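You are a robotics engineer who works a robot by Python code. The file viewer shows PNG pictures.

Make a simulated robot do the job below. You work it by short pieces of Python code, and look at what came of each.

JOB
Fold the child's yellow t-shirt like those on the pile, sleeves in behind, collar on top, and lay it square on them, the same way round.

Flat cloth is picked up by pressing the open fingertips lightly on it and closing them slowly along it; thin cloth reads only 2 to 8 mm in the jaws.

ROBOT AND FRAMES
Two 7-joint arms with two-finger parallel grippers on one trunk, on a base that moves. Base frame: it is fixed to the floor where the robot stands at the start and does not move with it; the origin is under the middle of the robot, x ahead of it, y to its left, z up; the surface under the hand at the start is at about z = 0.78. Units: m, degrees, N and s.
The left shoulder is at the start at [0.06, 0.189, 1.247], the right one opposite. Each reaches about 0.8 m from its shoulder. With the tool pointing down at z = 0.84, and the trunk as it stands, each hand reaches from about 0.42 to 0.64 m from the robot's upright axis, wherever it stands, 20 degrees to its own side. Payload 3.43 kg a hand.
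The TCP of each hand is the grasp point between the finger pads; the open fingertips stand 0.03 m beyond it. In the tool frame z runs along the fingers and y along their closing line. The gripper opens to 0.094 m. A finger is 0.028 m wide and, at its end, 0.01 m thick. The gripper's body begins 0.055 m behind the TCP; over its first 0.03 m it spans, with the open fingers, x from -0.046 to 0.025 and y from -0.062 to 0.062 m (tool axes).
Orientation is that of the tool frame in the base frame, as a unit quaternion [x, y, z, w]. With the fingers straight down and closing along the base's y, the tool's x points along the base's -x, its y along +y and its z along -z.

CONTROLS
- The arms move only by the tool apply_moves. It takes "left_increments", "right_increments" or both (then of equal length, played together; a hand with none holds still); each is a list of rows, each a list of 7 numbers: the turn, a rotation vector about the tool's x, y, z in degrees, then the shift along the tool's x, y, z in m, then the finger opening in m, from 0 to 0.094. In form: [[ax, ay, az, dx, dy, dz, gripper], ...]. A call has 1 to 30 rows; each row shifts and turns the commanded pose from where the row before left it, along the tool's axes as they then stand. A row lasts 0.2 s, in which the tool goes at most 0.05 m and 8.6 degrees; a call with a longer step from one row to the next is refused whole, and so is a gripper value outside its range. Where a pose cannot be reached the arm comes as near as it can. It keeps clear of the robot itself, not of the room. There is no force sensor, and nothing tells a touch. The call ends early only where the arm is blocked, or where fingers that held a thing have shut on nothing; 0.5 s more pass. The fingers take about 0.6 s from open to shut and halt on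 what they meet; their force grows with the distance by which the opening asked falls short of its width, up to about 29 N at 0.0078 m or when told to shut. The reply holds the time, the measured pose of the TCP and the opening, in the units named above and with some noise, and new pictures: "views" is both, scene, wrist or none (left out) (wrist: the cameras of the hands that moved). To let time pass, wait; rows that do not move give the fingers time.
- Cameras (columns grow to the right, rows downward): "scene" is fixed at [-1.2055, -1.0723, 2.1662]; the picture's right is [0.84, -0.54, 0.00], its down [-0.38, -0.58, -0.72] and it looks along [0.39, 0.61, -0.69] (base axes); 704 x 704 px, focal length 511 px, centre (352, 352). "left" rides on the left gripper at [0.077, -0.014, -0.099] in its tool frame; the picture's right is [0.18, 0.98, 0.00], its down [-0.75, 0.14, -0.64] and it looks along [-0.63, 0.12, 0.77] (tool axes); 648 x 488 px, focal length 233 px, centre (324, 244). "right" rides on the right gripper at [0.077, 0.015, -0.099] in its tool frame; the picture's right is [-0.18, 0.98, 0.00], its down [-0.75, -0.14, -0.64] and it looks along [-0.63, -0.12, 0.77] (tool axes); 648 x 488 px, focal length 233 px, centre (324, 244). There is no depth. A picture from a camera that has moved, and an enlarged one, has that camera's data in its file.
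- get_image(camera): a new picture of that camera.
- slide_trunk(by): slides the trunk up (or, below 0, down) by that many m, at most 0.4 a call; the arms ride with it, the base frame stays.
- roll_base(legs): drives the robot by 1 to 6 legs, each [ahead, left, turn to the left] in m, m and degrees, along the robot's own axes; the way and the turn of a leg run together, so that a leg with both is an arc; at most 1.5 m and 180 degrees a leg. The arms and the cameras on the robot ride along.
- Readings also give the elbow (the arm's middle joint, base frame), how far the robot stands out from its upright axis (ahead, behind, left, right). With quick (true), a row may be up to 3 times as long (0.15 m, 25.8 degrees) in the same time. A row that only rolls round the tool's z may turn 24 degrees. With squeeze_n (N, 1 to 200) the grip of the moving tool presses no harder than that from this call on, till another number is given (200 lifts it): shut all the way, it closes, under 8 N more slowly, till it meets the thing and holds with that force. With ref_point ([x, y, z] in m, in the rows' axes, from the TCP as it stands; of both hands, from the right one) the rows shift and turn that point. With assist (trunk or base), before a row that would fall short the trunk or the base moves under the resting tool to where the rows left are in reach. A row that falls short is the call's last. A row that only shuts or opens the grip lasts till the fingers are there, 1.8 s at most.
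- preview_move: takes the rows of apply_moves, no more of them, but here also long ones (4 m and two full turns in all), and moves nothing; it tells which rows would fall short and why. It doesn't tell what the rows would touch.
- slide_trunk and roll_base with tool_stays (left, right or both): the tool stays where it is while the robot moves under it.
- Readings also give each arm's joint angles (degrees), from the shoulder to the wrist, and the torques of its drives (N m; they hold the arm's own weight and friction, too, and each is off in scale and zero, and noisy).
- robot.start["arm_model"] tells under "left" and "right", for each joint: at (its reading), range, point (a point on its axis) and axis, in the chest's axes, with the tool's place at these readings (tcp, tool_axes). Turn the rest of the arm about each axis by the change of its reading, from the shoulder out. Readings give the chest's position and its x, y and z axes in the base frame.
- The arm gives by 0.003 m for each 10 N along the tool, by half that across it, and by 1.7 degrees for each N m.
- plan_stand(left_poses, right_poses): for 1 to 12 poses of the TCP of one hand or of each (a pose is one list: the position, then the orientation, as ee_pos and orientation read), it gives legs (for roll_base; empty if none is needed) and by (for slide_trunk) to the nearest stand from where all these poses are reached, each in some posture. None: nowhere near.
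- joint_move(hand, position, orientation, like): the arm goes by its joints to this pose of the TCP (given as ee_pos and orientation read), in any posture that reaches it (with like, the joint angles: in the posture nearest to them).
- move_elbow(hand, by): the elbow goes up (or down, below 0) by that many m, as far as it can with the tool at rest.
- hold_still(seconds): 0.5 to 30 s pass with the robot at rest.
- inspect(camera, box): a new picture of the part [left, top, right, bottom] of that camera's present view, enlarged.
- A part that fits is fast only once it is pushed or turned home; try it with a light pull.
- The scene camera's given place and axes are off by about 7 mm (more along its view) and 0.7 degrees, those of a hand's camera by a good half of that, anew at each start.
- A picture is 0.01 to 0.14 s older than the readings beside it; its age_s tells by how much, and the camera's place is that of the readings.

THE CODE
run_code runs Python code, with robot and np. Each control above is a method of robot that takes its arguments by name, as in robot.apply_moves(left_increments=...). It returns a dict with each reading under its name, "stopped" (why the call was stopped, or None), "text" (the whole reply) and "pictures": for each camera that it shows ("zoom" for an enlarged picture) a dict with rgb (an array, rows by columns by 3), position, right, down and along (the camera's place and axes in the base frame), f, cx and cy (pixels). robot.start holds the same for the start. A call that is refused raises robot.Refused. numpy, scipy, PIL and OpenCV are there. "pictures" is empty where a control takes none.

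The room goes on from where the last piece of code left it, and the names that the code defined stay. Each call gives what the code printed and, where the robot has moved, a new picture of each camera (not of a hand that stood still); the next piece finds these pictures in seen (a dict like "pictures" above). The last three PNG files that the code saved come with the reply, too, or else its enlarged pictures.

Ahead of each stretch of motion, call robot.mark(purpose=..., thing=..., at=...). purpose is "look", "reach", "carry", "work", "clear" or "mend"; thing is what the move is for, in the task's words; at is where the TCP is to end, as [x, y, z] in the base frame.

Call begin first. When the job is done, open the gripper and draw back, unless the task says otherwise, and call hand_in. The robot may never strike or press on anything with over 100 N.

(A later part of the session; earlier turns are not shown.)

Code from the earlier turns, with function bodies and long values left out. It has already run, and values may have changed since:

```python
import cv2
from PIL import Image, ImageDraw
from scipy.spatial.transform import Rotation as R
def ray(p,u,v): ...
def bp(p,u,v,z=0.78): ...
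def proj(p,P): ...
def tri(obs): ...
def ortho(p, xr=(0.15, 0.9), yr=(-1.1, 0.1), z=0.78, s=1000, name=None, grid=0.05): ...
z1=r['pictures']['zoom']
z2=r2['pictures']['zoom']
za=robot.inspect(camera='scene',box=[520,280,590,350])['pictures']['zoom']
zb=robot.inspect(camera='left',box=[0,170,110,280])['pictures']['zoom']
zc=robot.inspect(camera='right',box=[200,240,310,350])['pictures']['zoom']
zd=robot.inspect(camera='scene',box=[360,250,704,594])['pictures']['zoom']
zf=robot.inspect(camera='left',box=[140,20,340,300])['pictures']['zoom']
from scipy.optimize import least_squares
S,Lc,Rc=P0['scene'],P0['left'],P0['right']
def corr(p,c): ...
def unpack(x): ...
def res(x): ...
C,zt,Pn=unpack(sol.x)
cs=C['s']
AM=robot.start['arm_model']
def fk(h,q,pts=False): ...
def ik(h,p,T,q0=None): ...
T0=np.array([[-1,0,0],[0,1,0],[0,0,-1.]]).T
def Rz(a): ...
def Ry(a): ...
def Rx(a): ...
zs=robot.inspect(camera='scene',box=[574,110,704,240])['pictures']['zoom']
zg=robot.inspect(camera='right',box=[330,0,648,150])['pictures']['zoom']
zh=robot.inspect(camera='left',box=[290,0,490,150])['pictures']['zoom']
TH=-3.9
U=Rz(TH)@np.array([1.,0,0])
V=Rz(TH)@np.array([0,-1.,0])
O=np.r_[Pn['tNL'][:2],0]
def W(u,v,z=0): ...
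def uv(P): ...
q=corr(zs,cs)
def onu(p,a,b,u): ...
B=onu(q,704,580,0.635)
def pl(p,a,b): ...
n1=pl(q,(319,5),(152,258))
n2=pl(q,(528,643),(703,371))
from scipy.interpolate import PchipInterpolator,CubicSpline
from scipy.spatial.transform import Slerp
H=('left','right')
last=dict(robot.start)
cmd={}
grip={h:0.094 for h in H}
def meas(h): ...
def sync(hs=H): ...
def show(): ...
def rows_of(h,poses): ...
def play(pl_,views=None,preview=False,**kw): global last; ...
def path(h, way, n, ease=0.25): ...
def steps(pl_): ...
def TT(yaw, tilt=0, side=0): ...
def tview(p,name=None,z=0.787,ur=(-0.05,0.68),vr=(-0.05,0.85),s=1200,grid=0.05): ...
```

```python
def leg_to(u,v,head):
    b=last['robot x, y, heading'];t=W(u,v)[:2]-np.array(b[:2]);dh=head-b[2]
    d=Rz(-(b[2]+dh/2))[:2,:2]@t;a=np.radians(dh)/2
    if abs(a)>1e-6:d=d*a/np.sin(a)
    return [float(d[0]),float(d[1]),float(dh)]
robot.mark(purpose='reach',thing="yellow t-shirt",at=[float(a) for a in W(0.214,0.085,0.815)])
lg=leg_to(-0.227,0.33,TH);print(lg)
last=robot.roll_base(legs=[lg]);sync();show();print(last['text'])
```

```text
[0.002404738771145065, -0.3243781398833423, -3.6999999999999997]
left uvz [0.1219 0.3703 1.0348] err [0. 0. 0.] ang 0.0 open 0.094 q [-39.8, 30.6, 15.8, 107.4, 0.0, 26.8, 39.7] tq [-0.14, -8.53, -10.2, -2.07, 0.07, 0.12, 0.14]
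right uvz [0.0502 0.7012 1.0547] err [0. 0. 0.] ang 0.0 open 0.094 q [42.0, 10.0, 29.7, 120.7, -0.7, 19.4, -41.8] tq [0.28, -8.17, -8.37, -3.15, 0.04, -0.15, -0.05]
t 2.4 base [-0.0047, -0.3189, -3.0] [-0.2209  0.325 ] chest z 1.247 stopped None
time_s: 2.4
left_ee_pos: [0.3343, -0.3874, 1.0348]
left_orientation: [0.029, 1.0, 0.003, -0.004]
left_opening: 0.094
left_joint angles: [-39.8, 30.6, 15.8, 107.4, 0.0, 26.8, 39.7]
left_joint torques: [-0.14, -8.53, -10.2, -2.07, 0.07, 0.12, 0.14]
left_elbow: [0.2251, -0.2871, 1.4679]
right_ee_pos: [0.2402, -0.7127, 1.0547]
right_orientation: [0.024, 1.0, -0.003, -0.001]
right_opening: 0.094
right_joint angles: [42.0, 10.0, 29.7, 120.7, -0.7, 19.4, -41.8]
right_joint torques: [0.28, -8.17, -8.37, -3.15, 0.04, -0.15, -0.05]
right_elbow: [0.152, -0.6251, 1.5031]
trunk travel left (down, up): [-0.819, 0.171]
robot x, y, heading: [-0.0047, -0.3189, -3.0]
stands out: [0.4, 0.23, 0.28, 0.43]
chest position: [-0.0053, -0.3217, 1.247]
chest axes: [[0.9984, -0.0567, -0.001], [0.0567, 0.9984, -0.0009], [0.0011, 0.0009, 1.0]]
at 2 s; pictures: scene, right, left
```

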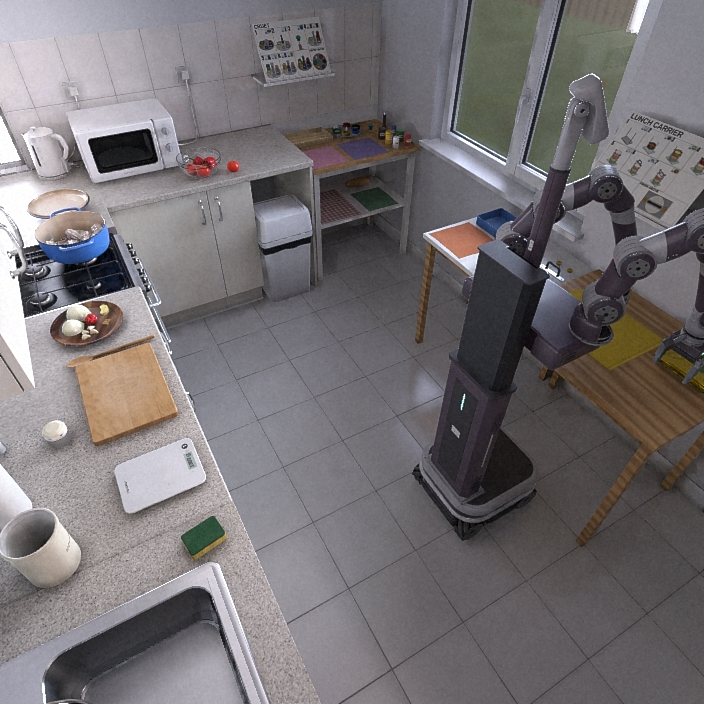

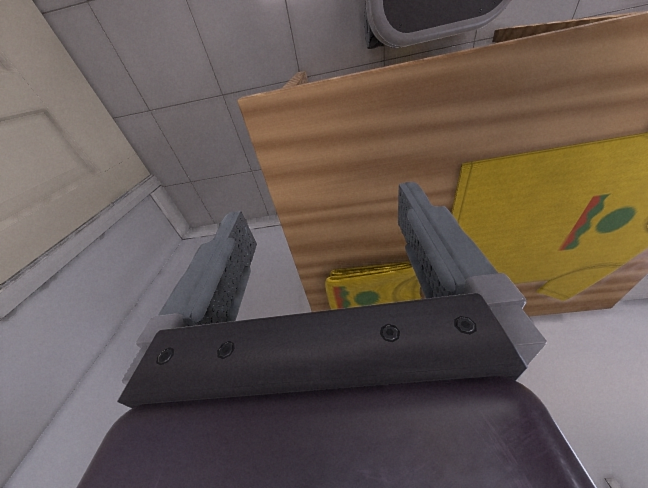

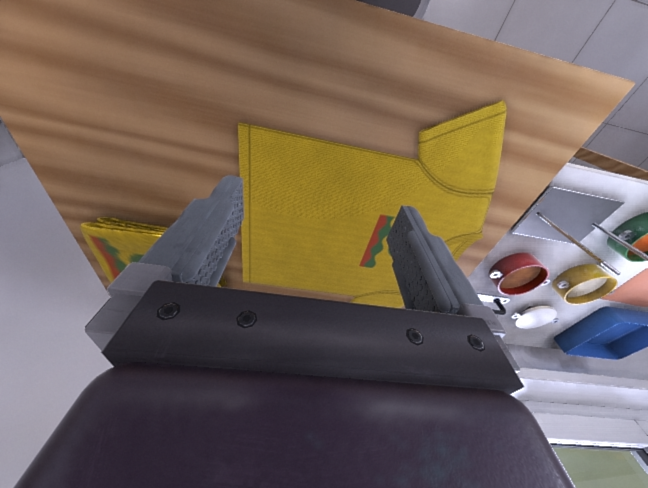

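```python
P1=dict(seen)
y1=robot.inspect(camera='right',box=[315,235,435,325])['pictures']['zoom']
y2=robot.inspect(camera='left',box=[70,200,190,290])['pictures']['zoom']
y3=robot.inspect(camera='right',box=[440,120,648,320])['pictures']['zoom']
```

```text
at 2 s; pictures: 019_zoom.png, 020_zoom.png, 021_zoom.png
```

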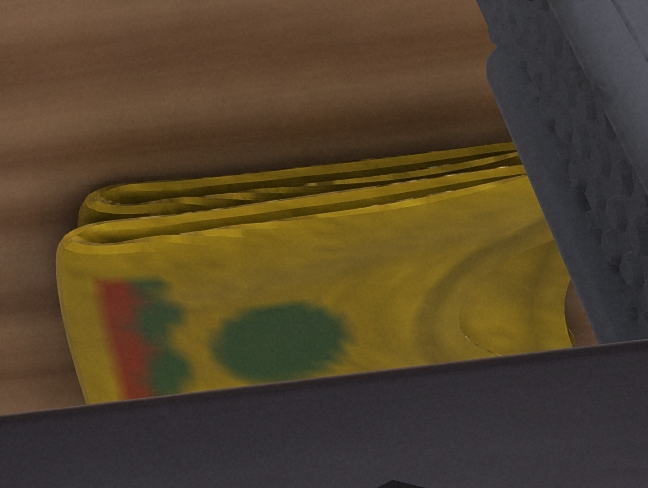

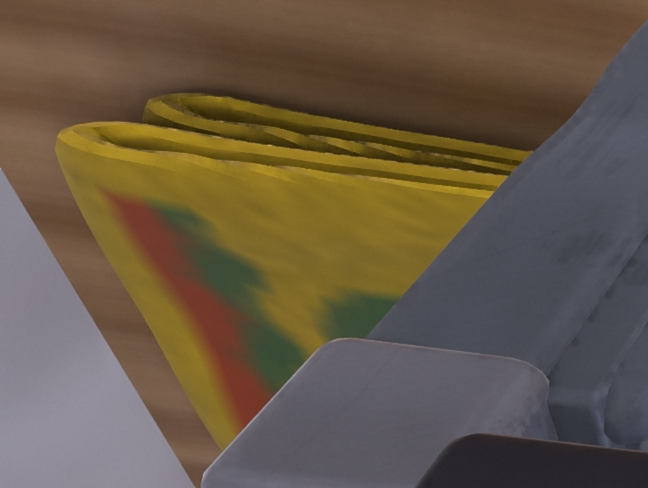

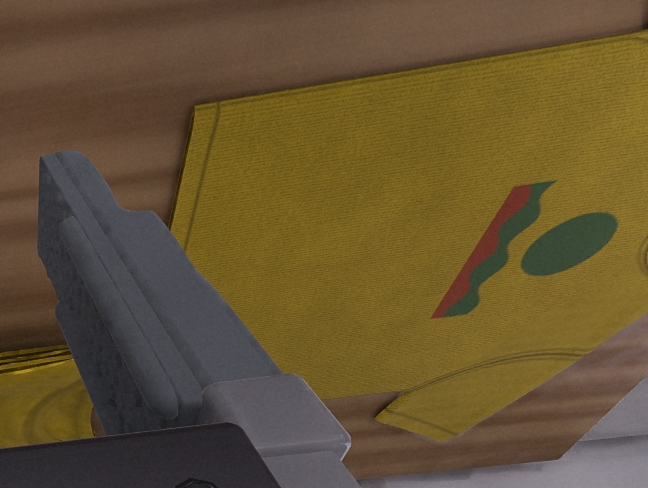

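```python
y4=robot.inspect(camera='left',box=[340,70,648,300])['pictures']['zoom']
y5=robot.inspect(camera='left',box=[200,100,400,310])['pictures']['zoom']
```

```text
at 2 s; pictures: 022_zoom.png, 023_zoom.png
```

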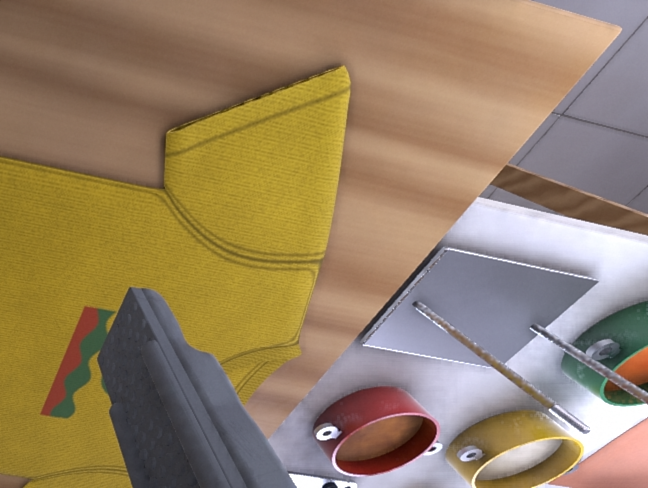

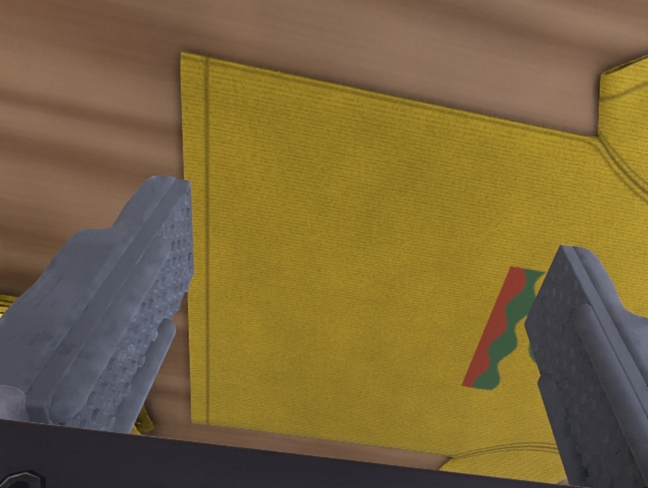

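```python
print({a:b for a,b in y4.items() if a!='rgb'},{a:b for a,b in P1['left'].items() if a!='rgb'})
def corr2(p,c):
    q=dict(p);M=np.array([p['right'],p['down'],p['along']]).T;M2=M@R.from_rotvec(c[3:]).as_matrix()
    q['position']=np.array(p['position'])+M@c[:3];q['right'],q['down'],q['along']=M2.T;return q
OB={
'hemN':[('s',0,z1,395,397),('r',0,Rc,255.5,191),('l',1,y5,181,52),('r',1,y3,195,105)],
'hemF':[('s',0,z1,582,302),('r',0,zc,495,294),('l',0,zb,264,373),('l',1,y5,191,423)],
'slvNb':[('s',0,za,349,552),('r',0,zg,153,309),('l',0,zf,183,96),('l',1,y4,166,132)],
'neckN':[('s',0,za,253,171),('r',0,zg,358,444),('l',0,zf,430,331),('l',1,y4,301,351)],
'neckF':[('s',0,za,433,99),('l',0,zf,411,411)],
'pitN':[('s',0,za,382,507),('l',0,zf,215,156),('r',0,zg,167,351),('l',1,y5,599,136)],
'red':[('s',0,za,607,453),('l',0,zf,205,277),('r',0,zg,130,459),('l',1,y5,510,267),('r',1,y3,514,186)],
'redF':[('l',1,y5,462,386),('r',1,y3,431,318),('r',0,Rc,389.5,271.5)],
'slvFb':[('s',0,z1,438,180),('r',1,y3,373,418)],
'tNL':[('s',0,z1,13,200),('r',0,zg,591,71),('l',0,zh,290,91),('l',1,y4,623,27)],
'tNR':[('s',0,z1,546,651),('r',0,Rc,8,122),('r',1,P1['right'],238,98)],
}
nm=list(OB)
def unp(x):
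    return {'s':x[:6],'l':x[6:12],'r':x[12:18]},x[18],x[19:22],{n:np.r_[x[22+2*i:24+2*i],x[18]-(0.004 if n[0]=='t' else 0)] for i,n in enumerate(nm)}
def res2(x):
    C,z,od,Q=unp(x);e=[]
    for n,ol in OB.items():
        for c,k,p,a,b in ol:
            o,d=ray(corr2(p,C[c]),a,b)
            if k:
                M=Rz(np.degrees(od[2]));c0=np.array([0,-0.32,0]);o=M@(o-c0)+c0+np.r_[od[:2],0];d=M@d
            e+=list(np.cross(Q[n]-o,d)/(0.0015 if c=='s' else 0.001))
    e+=list(C['s'][:3]/0.007)+list(C['s'][3:]/0.012)+list(od/[0.002,0.002,0.003])
    for c in 'lr':e+=list(C[c][:3]/0.004)+list(C[c][3:]/0.008)
    return np.array(e)
x0=np.r_[np.zeros(18),0.785,0,0,0,np.concatenate([bp(*OB[n][-1][2:])[:2] for n in nm])]
sol=least_squares(res2,x0,loss='soft_l1');C2,zt,od,Q=unp(sol.x)
print(C2,zt,od,sol.cost,np.sqrt(np.linalg.inv(sol.jac.T@sol.jac)[18,18]))
for n in Q:print(n,uv(Q[n]))
print('pile fold top',uv(tri([(corr2(y1,C2['r']),60,240),(corr2(y2,C2['l']),57,138)])[0]))
print('pile red',uv(tri([(corr2(y1,C2['r']),97,281),(corr2(y2,C2['l']),97,188)])[0]))
print('pile fold low',uv(tri([(corr2(y1,C2['r']),83,204),(corr2(y2,C2['l']),145,108)])[0]))
kw=dict(ur=(0.27,0.58),vr=(0.48,0.80),s=2200,z=0.82,grid=0.02)
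tview(corr2(y1,C2['r']),'o1.png',**kw);tview(corr2(z2,C2['s']),'o2.png',**kw);tview(corr2(zc,C2['r']),'o3.png',**kw)
```

```text
{'position': array([ 0.2573, -0.3981,  1.1352]), 'right': array([-0.1278,  0.9917,  0.0073]), 'down': array([0.767 , 0.0942, 0.6347]), 'along': array([ 0.6287,  0.0868, -0.7728]), 'f': 490.8, 'cx': -33.7, 'cy': 368.1, 'age_s': 0.02} {'position': array([ 0.2573, -0.3981,  1.1352]), 'right': array([-0.1278,  0.9917,  0.0073]), 'down': array([0.767 , 0.0942, 0.6347]), 'along': array([ 0.6287,  0.0868, -0.7728]), 'f': 233.3, 'cx': 324.0, 'cy': 244.0, 'age_s': 0.02}
{'s': array([ 0.0022, -0.0019, -0.0039, -0.0085,  0.0121, -0.0009]), 'l': array([-0.0029,  0.0017,  0.0011,  0.0007, -0.0032, -0.0052]), 'r': array([ 0.0026, -0.0061, -0.0011,  0.0035,  0.0082,  0.0148])} 0.7851678703052868 [ 0.0003  0.0008 -0.    ] 10.685933917431807 0.0038227812977052558
hemN [0.1429 0.4869 0.7852]
hemF [0.4727 0.4875 0.7852]
slvNb [0.1064 0.2406 0.7852]
neckN [0.252  0.0391 0.7852]
neckF [0.3613 0.0396 0.7852]
pitN [0.1407 0.2252 0.7852]
red [0.2452 0.2467 0.7852]
redF [0.3738 0.2465 0.7852]
slvFb [0.5119 0.2418 0.7852]
tNL [-0.0005 -0.0016  0.7812]
tNR [-0.0016  0.8028  0.7812]
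pile fold top [0.3453 0.7418 0.8133]
pile red [0.3572 0.729  0.8236]
pile fold low [0.3469 0.7322 0.7927]
at 2 s; pictures: o1.png, o2.png, o3.png
```

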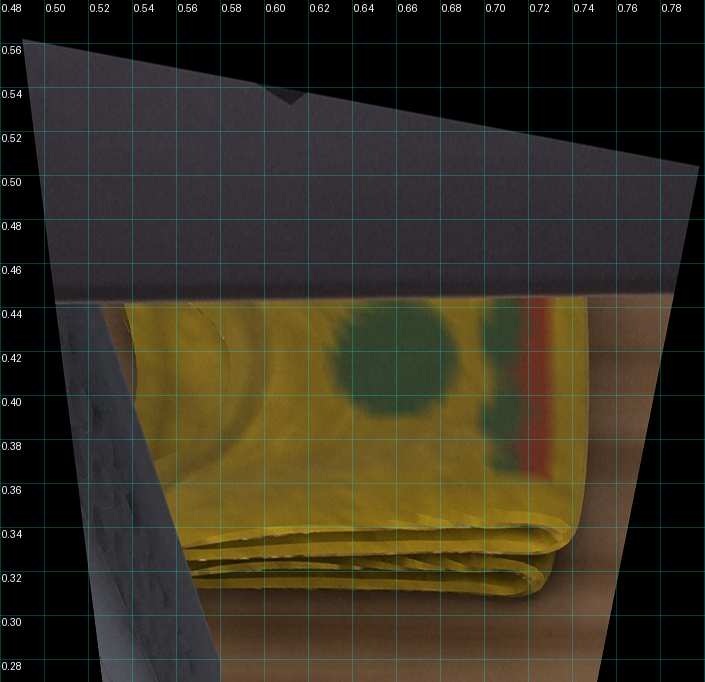

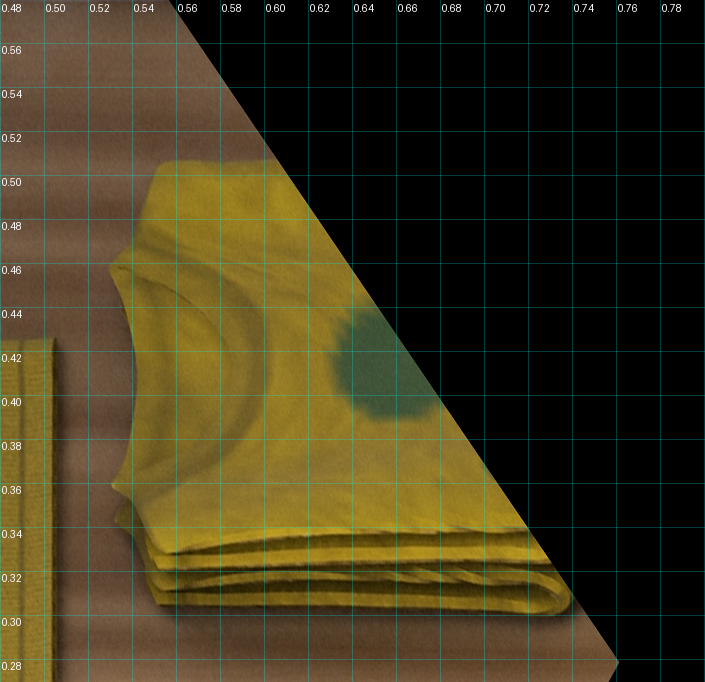

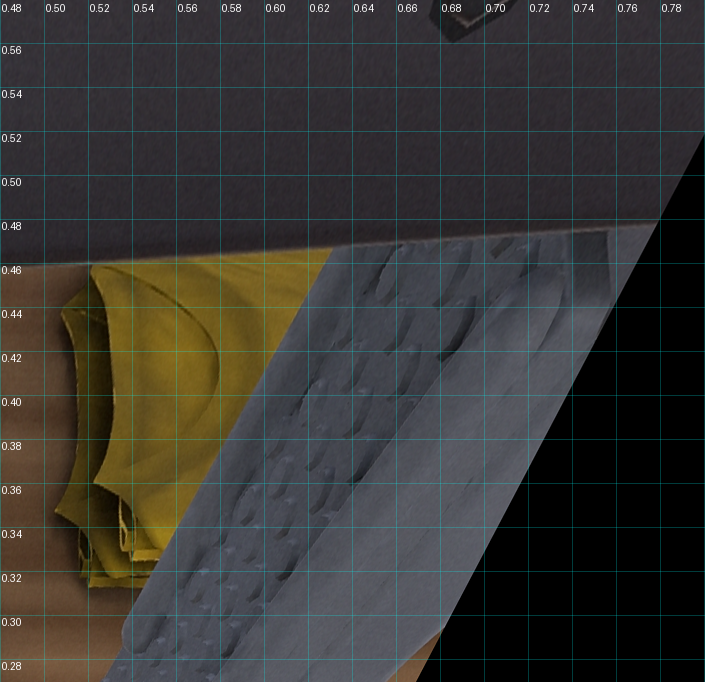

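```python
def cam(p,h):return corr2(p,C2[h[0]])
robot.mark(purpose='reach',thing="yellow t-shirt, shoulder and hem on the fold line",at=[float(a) for a in W(0.221,0.088,0.815)])
pl_={'left':path('left',[(W(0.205,0.13,0.93),TT(-72),0.055,0.72),(W(0.221,0.088,0.845),TT(-90),0.046,1)],15),
     'right':path('right',[(W(0.195,0.505,0.935),TT(72),0.055,0.72),(W(0.221,0.470,0.845),TT(90),0.046,1)],15)}
steps(pl_);play(pl_,preview=True)
```

```text
left max turn 8.2 max step 0.036
right max turn 8.0 max step 0.035
15 rows: every row is in reach
at 2 s; pictures: scene
```

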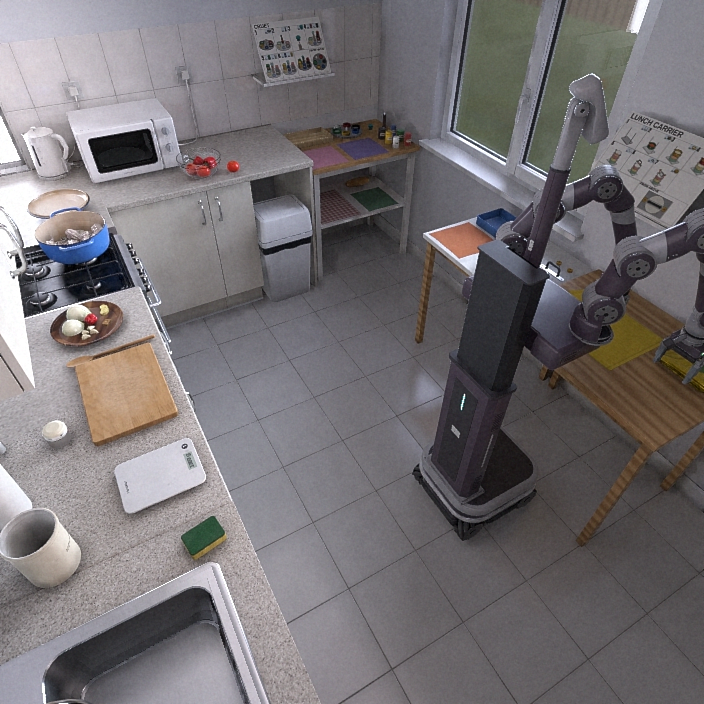

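```python
play(pl_);show()
```

```text
left uvz [0.2203 0.0895 0.846 ] err [-0.8 -1.5  1. ] ang 0.3 open 0.047 q [6.6, 60.7, 21.8, 86.4, -0.8, 11.3, -96.4] tq [0.27, -10.63, -9.1, -0.82, 0.09, 0.04, 0.15]
right uvz [0.2208 0.471  0.8459] err [-0.2 -1.   0.9] ang 0.3 open 0.0455 q [-6.1, 55.6, 31.8, 80.7, 0.8, 11.7, -84.1] tq [0.07, -15.14, -8.84, -2.15, 0.05, -0.2, -0.05]
t 6.8 base [-0.0047, -0.3191, -3.0] [-0.2209  0.3252] chest z 1.2469 stopped None
at 7 s; pictures: scene, right, left
```

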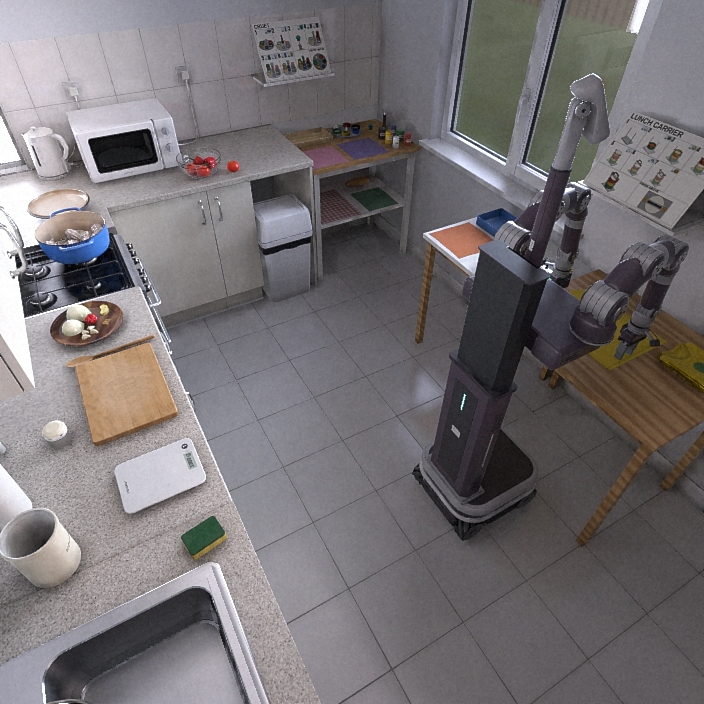

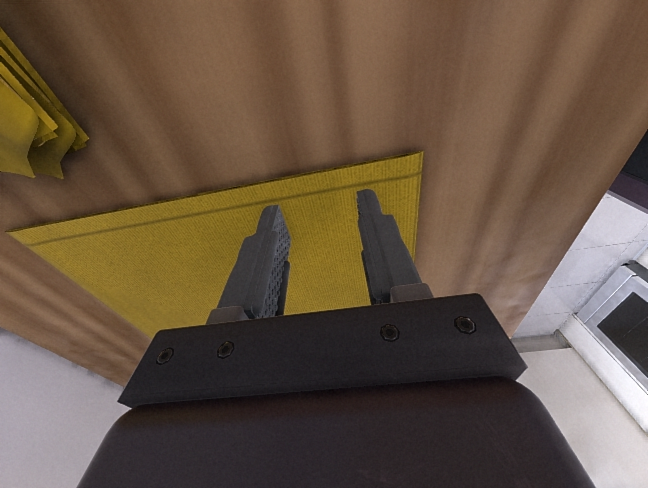

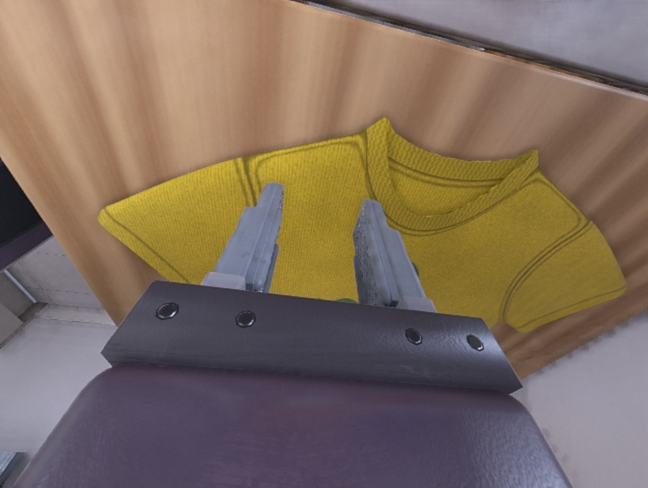

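```python
P2=dict(seen)
OB['hemN'].append(('r',1,P2['right'],423,151));OB['hemF'].append(('r',1,P2['right'],5,231))
OB['neckN'].append(('l',1,P2['left'],386,116));OB['neckF'].append(('l',1,P2['left'],537.5,149));OB['slvFb'].append(('l',1,P2['left'],524,333))
sol=least_squares(res2,sol.x,loss='soft_l1');C2,zt,od,Q=unp(sol.x)
print(C2,zt,od,sol.cost,np.sqrt(np.linalg.inv(sol.jac.T@sol.jac)[18,18]))
for n in Q:print(n,uv(Q[n]))
def tips(h,p,T,g,pic,name,z=None):
    I=Image.fromarray(pic['rgb']).resize((1296,976));D=ImageDraw.Draw(I);c=cam(pic,h)
    for (pp,col) in ((meas(h)[0],'blue'),(p,'red')):
      for sg in(-1,1):
        pts=[pp+T@np.array([a,sg*(g/2+b),0.03]) for a,b in[(-.007,0),(.007,0),(.007,.008),(-.007,.008),(-.007,0)]]
        D.line([tuple(2*proj(c,x)) for x in pts],fill=col,width=2)
    I.save(name)
tips('left',W(0.221,0.088,zt+0.03),TT(-90),0.046,P2['left'],'o1.png');tips('right',W(0.221,0.470,zt+0.03),TT(90),0.046,P2['right'],'o2.png')
```

```text
{'s': array([ 0.0134, -0.0041, -0.0026, -0.011 ,  0.0078, -0.0087]), 'l': array([-0.0012,  0.0033,  0.0011,  0.0029,  0.0018, -0.0143]), 'r': array([ 0.0047, -0.0022,  0.0011,  0.0047,  0.0147,  0.0061])} 0.7869972137338066 [ 0.004   0.0022 -0.0003] 17.88853874218508 0.0033668202607056476
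hemN [0.148  0.4834 0.787 ]
hemF [0.4768 0.4808 0.787 ]
slvNb [0.1086 0.2381 0.787 ]
neckN [0.2513 0.0363 0.787 ]
neckF [0.3591 0.0355 0.787 ]
pitN [0.1426 0.2225 0.787 ]
red [0.247  0.2429 0.787 ]
redF [0.375  0.2413 0.787 ]
slvFb [0.5126 0.2356 0.787 ]
tNL [-0.0005 -0.0022  0.783 ]
tNR [0.0072 0.7997 0.783 ]
at 7 s; pictures: o1.png, o2.png
```

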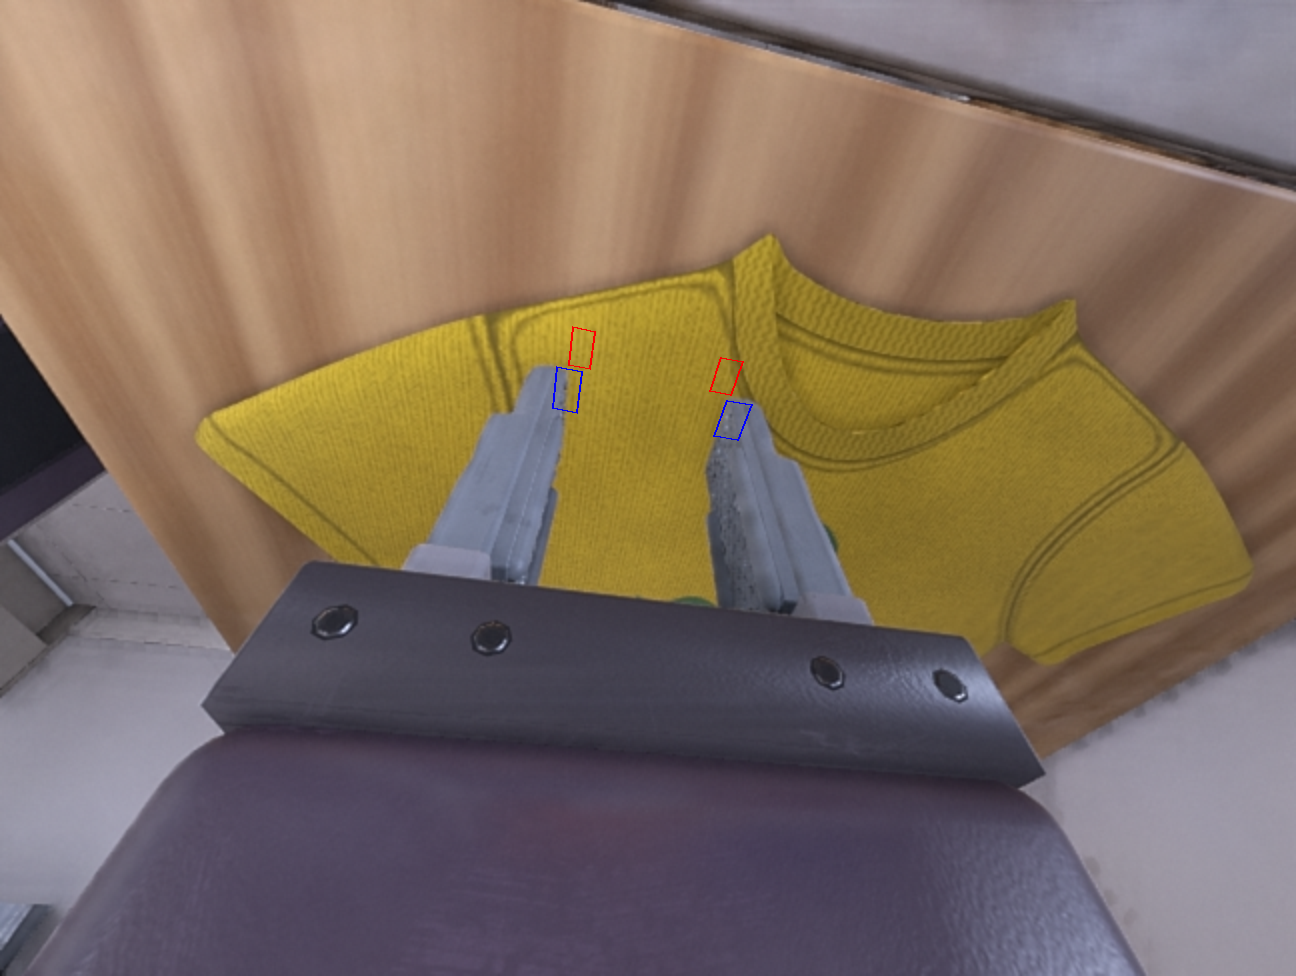

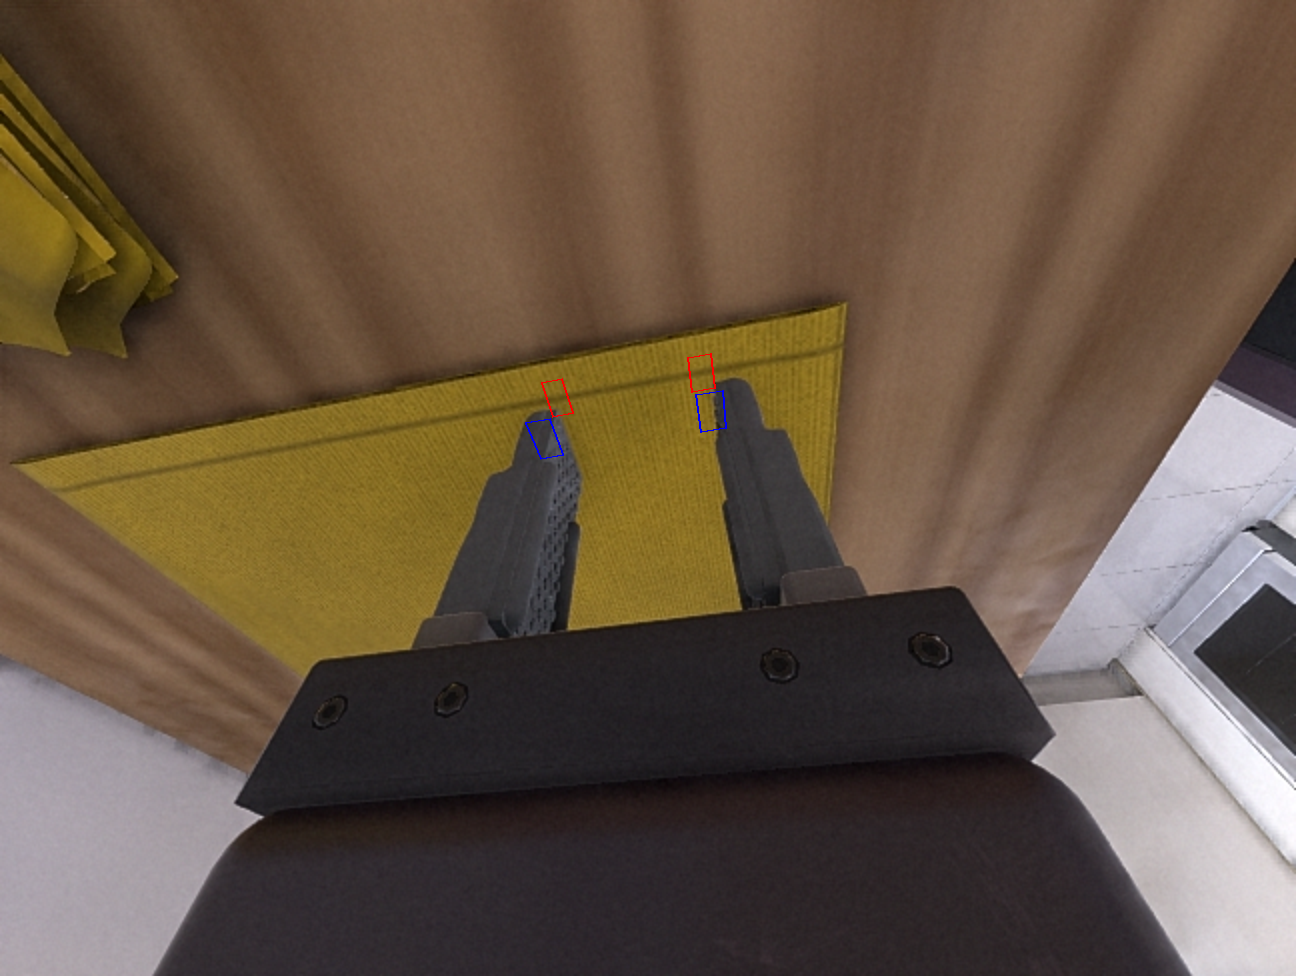

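```python
def pose_of(rd,h):return np.array(rd[h+'_ee_pos']),R.from_quat(rd[h+'_orientation']).as_matrix()
FT=[('l',P2['left'],pose_of(last,'left'),0.046,(283.5,183.5),(364,199)),('r',P2['right'],pose_of(last,'right'),0.046,(274.5,205.5),(359.5,189.5)),
    ('l',Lc,pose_of(robot.start,'left'),0.094,(242,178),(403,206)),('r',Rc,pose_of(robot.start,'right'),0.094,(243,212.5),(400,184))]
N0=len(sol.x)
def grp(p):return tuple(np.round(p['position'],2))
groups=sorted({grp(o[2]) for ol in OB.values() for o in ol if o[0]!='s'})
def res3(x):
    C,z,od,Q=unp(x);e=[];a,dl=x[N0:N0+2];off=x[N0+2:].reshape(-1,6)
    for n,ol in OB.items():
        for c,k,p,u_,v_ in ol:
            o,d=ray(corr2(p,C[c]),u_,v_)
            if c!='s':
                f=off[groups.index(grp(p))];o=o+f[:3];d=R.from_rotvec(f[3:]).apply(d)
            e+=list(np.cross(Q[n]-o,d)/(0.0015 if c=='s' else 0.001))
    for c,p,(tp,T),g,A,B in FT:
        for sg,px in((-1,A),(1,B)):
            e+=list((proj(corr2(p,C[c]),tp+T@np.array([a,sg*(g/2+dl),0.03]))-px)/0.8)
    e+=list(C['s'][:3]/0.007)+list(C['s'][3:]/0.012)+list(od/0.001)+list((off/np.array([.002]*3+[.003]*3)).ravel())+[dl/0.002,(a-0.007)/0.004]
    for c in 'lr':e+=list(C[c][:3]/0.004)+list(C[c][3:]/0.008)
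    return np.array(e)
s3=least_squares(res3,np.r_[sol.x,0.007,0,np.zeros(6*len(groups))],loss='soft_l1');C2,zt,od,Q=unp(s3.x)
print(C2,zt,s3.cost,np.sqrt(np.linalg.inv(s3.jac.T@s3.jac)[18,18]),s3.x[N0:N0+2]);print(groups);print(s3.x[N0+2:].reshape(-1,6))
for n in Q:print(n,uv(Q[n]))
for h,pts in(('left',[(386,116),(537.5,149),(243,157)]),('right',[(423,151),(5,231)])):
    for z in(0.782,0.786,0.79):print(h,z,[uv(bp(cam(P2[h],h),a,b,z))[:2] for a,b in pts])
```

```text
{'s': array([ 0.0048, -0.0021, -0.009 , -0.0097,  0.01  , -0.0046]), 'l': array([ 0.0015,  0.0018,  0.001 ,  0.0029, -0.0015, -0.0081]), 'r': array([ 0.0005, -0.0016,  0.0009,  0.0049,  0.0126,  0.0112])} 0.7852816472078131 29.037035108368087 0.0027009902966674037 [0.0097 0.0028]
[(np.float64(0.16), np.float64(-0.69), np.float64(1.15)), (np.float64(0.19), np.float64(-0.36), np.float64(1.15)), (np.float64(0.26), np.float64(-0.4), np.float64(1.14)), (np.float64(0.27), np.float64(-0.06), np.float64(1.13)), (np.float64(0.41), np.float64(-0.57), np.float64(0.94)), (np.float64(0.44), np.float64(-0.04), np.float64(0.95))]
[[-0.0003  0.0023 -0.0011  0.0011  0.0003  0.0006]
 [-0.0029  0.0021 -0.0002  0.0005  0.0007  0.0001]
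 [ 0.0019 -0.0022  0.0007 -0.0002 -0.0007 -0.0005]
 [ 0.0007 -0.0021  0.0006 -0.0013 -0.0007  0.0011]
 [-0.0032  0.0001 -0.0009 -0.      0.0015  0.0003]
 [ 0.0021  0.0003  0.0003  0.0011 -0.     -0.0001]]
hemN [0.1447 0.4861 0.7853]
hemF [0.4747 0.4852 0.7853]
slvNb [0.1068 0.2394 0.7853]
neckN [0.2518 0.037  0.7853]
neckF [0.3599 0.0368 0.7853]
pitN [0.141  0.2239 0.7853]
red [0.2459 0.245  0.7853]
redF [0.3744 0.2443 0.7853]
slvFb [0.5131 0.2387 0.7853]
tNL [-0.0014 -0.003   0.7813]
tNR [0.0019 0.8031 0.7813]
left 0.782 [array([0.2507, 0.0382]), array([0.3582, 0.0374]), array([0.1616, 0.0819])]
left 0.786 [array([0.2497, 0.0376]), array([0.3546, 0.0368]), array([0.1627, 0.0802])]
left 0.79 [array([0.2487, 0.037 ]), array([0.3509, 0.0363]), array([0.1639, 0.0786])]
right 0.782 [array([0.1469, 0.4843]), array([0.4868, 0.4832])]
right 0.786 [array([0.1483, 0.4859]), array([0.4798, 0.4848])]
right 0.79 [array([0.1498, 0.4875]), array([0.4729, 0.4865])]
at 7 s; pictures: none, as the robot has not moved
```

```python
def line(h,p,n,T=None,g=None,ease=0.3):return path(h,[(p,cmd[h][1] if T is None else T,grip[h] if g is None else g,1)],n,ease)
play({'left':line('left',W(0.218,0.087,0.813),4),'right':line('right',W(0.226,0.470,0.813),4)});show()
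```

```text
left uvz [0.2167 0.0877 0.8142] err [-1.3 -0.6  1.2] ang 0.3 open 0.047 q [7.0, 66.1, 22.1, 82.3, -0.9, 9.7, -96.7] tq [0.22, -10.93, -9.15, -0.67, 0.07, 0.04, 0.17]
right uvz [0.2258 0.4713 0.8143] err [-0.3 -1.3  1.3] ang 0.3 open 0.0455 q [-6.0, 62.1, 31.0, 75.2, 0.8, 11.5, -84.2] tq [0.23, -15.54, -8.15, -2.18, 0.01, -0.17, -0.05]
t 8.2 base [-0.0047, -0.3191, -3.0] [-0.2209  0.3252] chest z 1.2469 stopped None
at 8 s; pictures: scene, right, left
```

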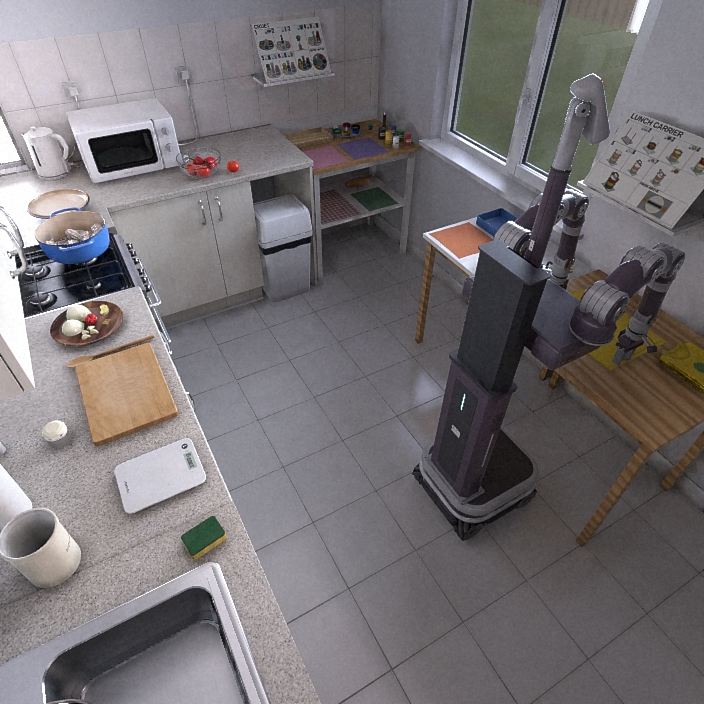

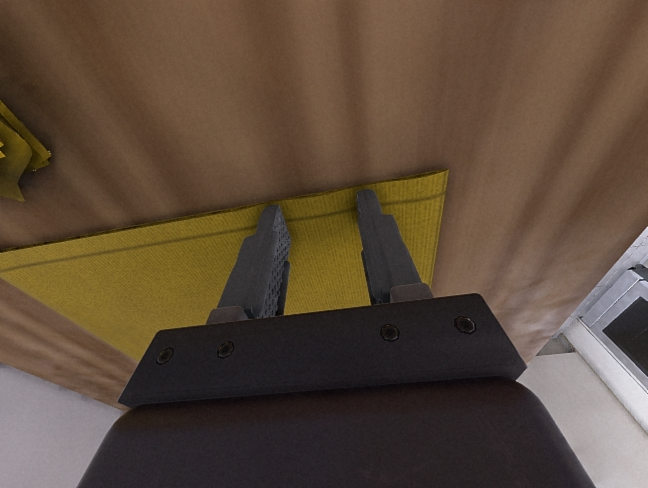

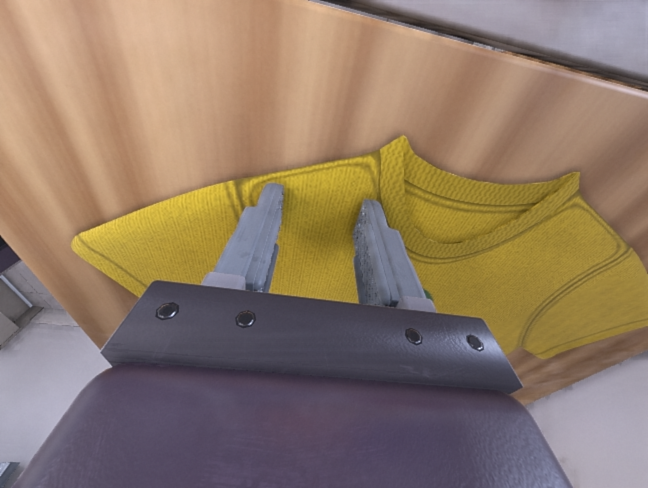

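```python
dz=np.array([0,0,1.])
play({h:line(h,cmd[h][0]-0.003*dz,1) for h in H});show()
a=robot.inspect(camera='right',box=[240,150,420,270]);a=robot.inspect(camera='left',box=[230,130,410,250])
```

```text
left uvz [0.2164 0.0884 0.8111] err [-1.7 -1.3  1.1] ang 0.3 open 0.0441 q [7.0, 66.6, 22.2, 82.0, 1.0, 9.0, -98.7] tq [0.34, -10.59, -8.61, -0.51, 0.18, 0.18, 0.1]
right uvz [0.2257 0.4712 0.8138] err [-0.4 -1.2  3.8] ang 0.3 open 0.0455 q [-6.0, 62.3, 30.9, 75.0, 0.5, 11.5, -83.9] tq [0.31, -12.08, -6.87, -1.97, 0.0, -0.16, -0.04]
t 9.1 base [-0.0047, -0.3191, -3.0] [-0.2209  0.3252] chest z 1.2469 stopped None
at 9 s; pictures: scene, left, 031_zoom.png, 032_zoom.png
```

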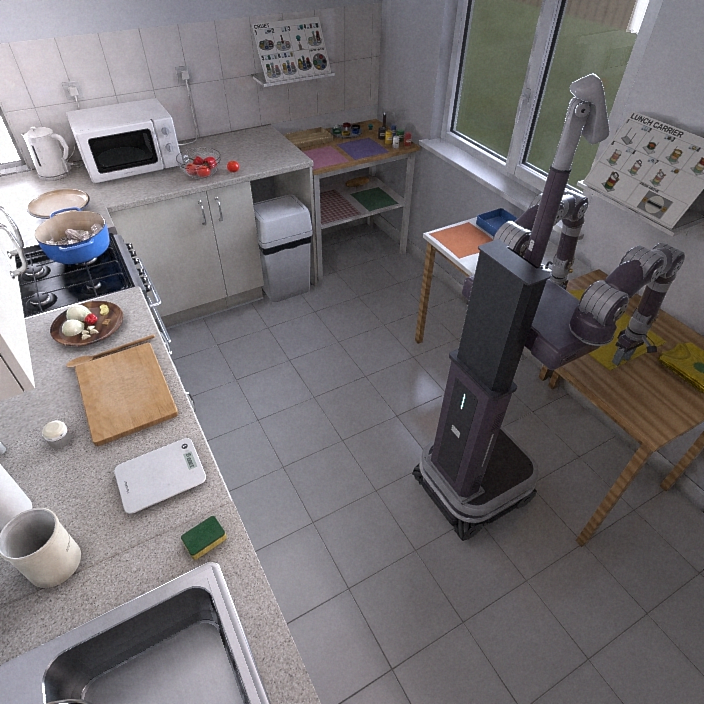

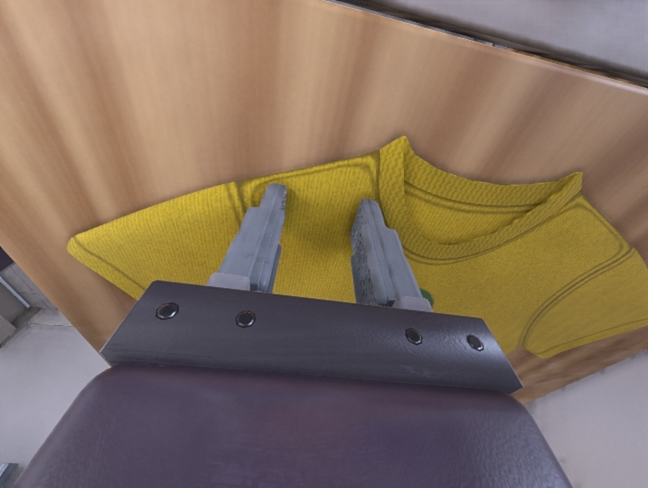

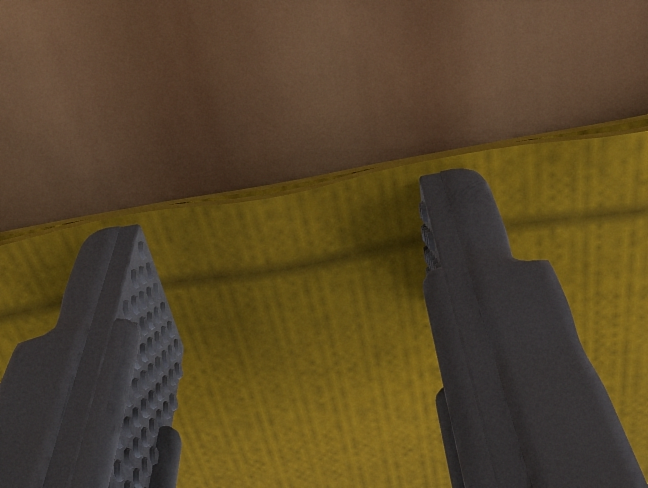

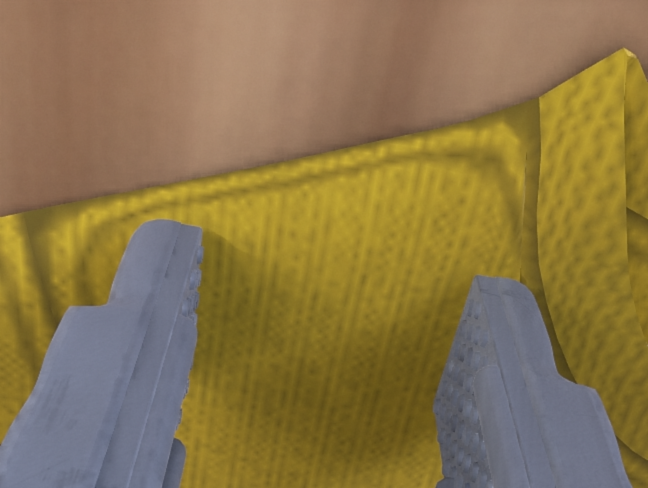

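```python
def shut(tg,g0,n=8):
    gs=np.linspace(g0,0,n+1)[1:]
    return {h:[(tg[h],cmd[h][1],float(g)) for g in [grip[h]]+list(gs)+[0]] for h in tg}
play(shut({'left':cmd['left'][0]-0.0015*dz,'right':cmd['right'][0]+0.001*dz},0.045));show()
a=robot.inspect(camera='right',box=[240,150,420,270]);a=robot.inspect(camera='left',box=[230,130,410,250])
```

```text
left uvz [0.2166 0.0884 0.8107] err [-1.5 -1.3  2.2] ang 0.3 open 0.0034 q [6.9, 66.9, 22.0, 81.7, -1.0, 9.6, -96.5] tq [0.48, -10.2, -8.72, -0.83, 0.07, -0.05, 0.13]
right uvz [0.2253 0.4713 0.8139] err [-0.8 -1.2  2.9] ang 0.2 open 0.0065 q [-6.1, 62.4, 30.7, 74.9, 0.1, 12.0, -83.5] tq [0.44, -13.6, -8.13, -2.73, 0.0, -0.47, -0.06]
t 17.6 base [-0.0047, -0.3191, -3.0] [-0.2209  0.3252] chest z 1.2468 stopped None
at 18 s; pictures: scene, right, left, 035_zoom.png, 036_zoom.png
```

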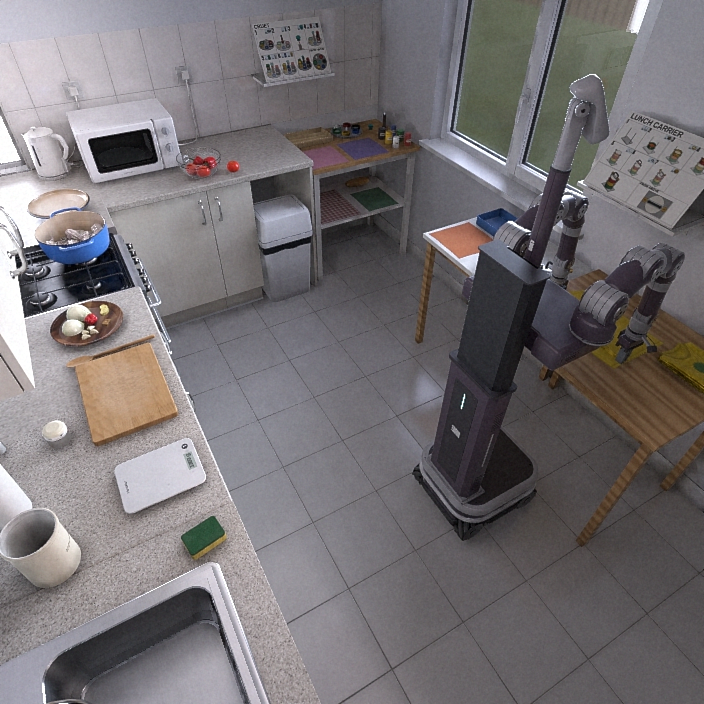

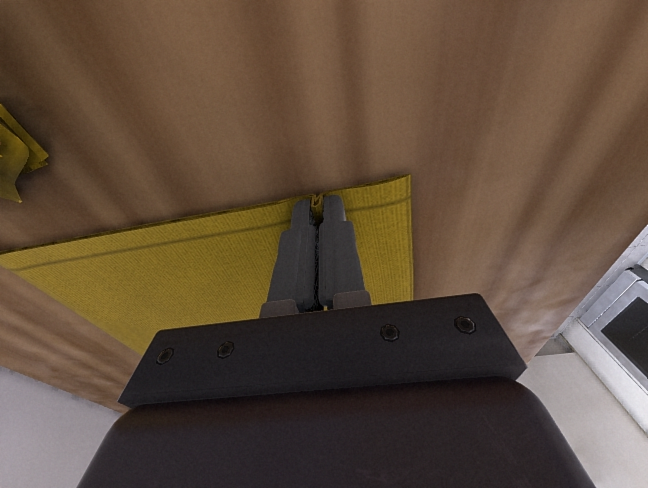

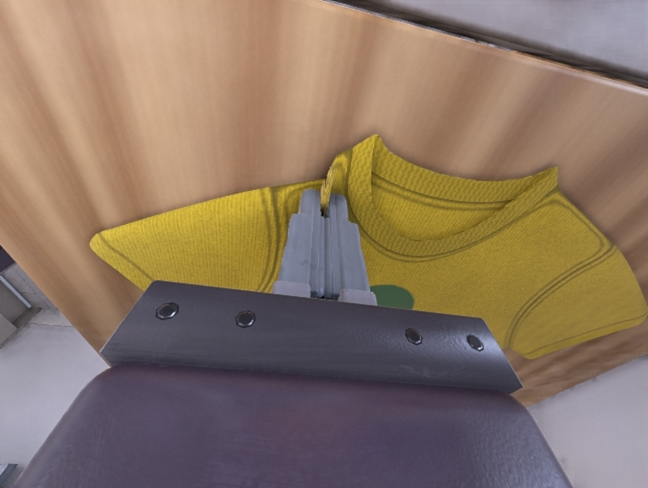

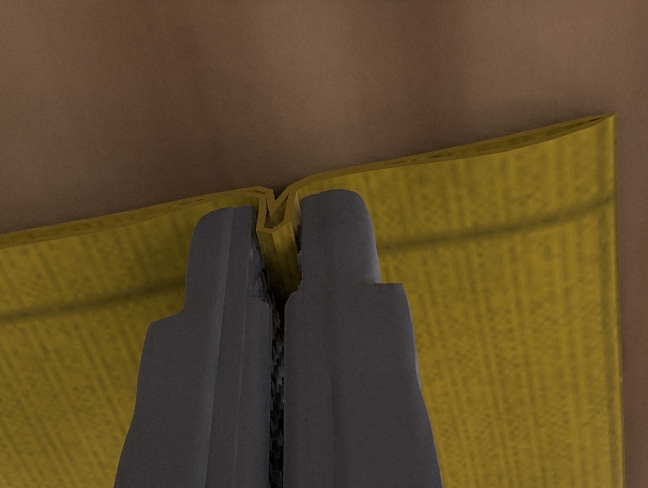

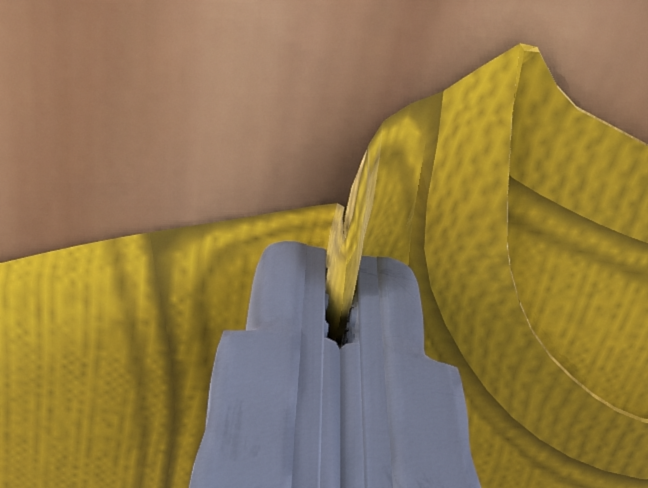

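```python
def both(way,n,ease=0.25,vl=0.082,vr=0.468):
    return {'left':path('left',[(W(u-0.004,vl,z-0.0015),TT(-90,t),g,s) for u,z,t,g,s in way],n,ease),
            'right':path('right',[(W(u+0.004,vr,z+0.0015),TT(90,t),g,s) for u,z,t,g,s in way],n,ease)}
pl_=both([(0.212,0.91,0,0,0.24),(0.13,1.04,0,0,0.6),(0.035,1.175,0,0,1)],18,vl=0.085,vr=0.470)
steps(pl_);play(pl_,preview=True)
```

```text
left max turn 0.0 max step 0.030
right max turn 0.0 max step 0.030
18 rows: every row is in reach
at 18 s; pictures: scene
```

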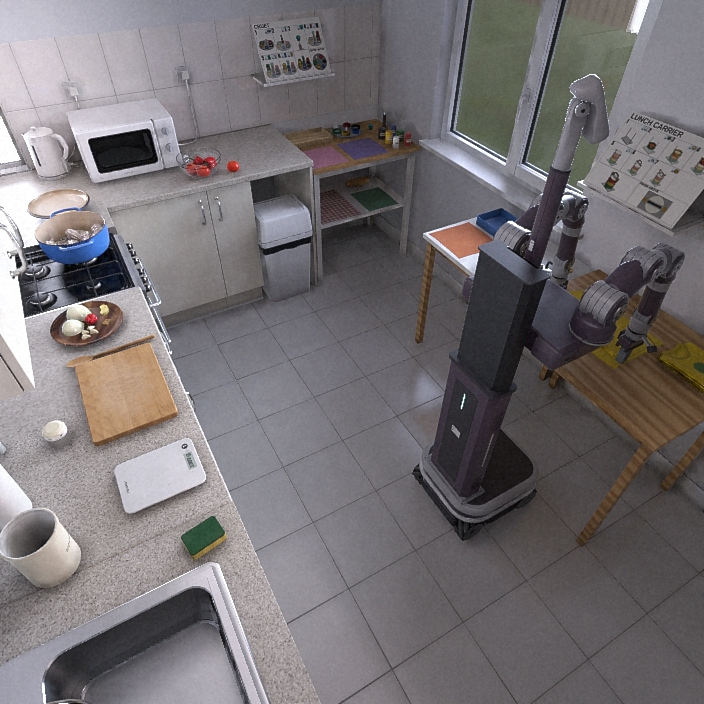

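```python
robot.mark(purpose='work',thing="yellow t-shirt: lift by the fold line to turn it over with the first side folded",at=[float(a) for a in W(0.031,0.085,1.175)])
play(pl_);show()
a=robot.inspect(camera='scene',box=[500,230,680,410])
```

```text
left uvz [0.0296 0.0873 1.1748] err [-1.6 -2.2  1.3] ang 0.1 open 0.0034 q [14.2, -13.3, 12.9, 139.4, -0.2, 41.1, -104.6] tq [0.36, -2.45, -6.77, -2.87, 0.05, -0.01, 0.13]
right uvz [0.0382 0.4717 1.1781] err [-0.9 -1.6  1.6] ang 0.2 open 0.0034 q [-12.1, -16.9, 18.7, 135.2, 0.1, 43.1, -77.3] tq [0.33, -2.01, -6.14, -4.36, -0.05, -0.24, -0.1]
t 21.8 base [-0.0047, -0.3191, -3.0] [-0.2209  0.3252] chest z 1.2477 stopped None
at 22 s; pictures: scene, right, left, 041_zoom.png
```

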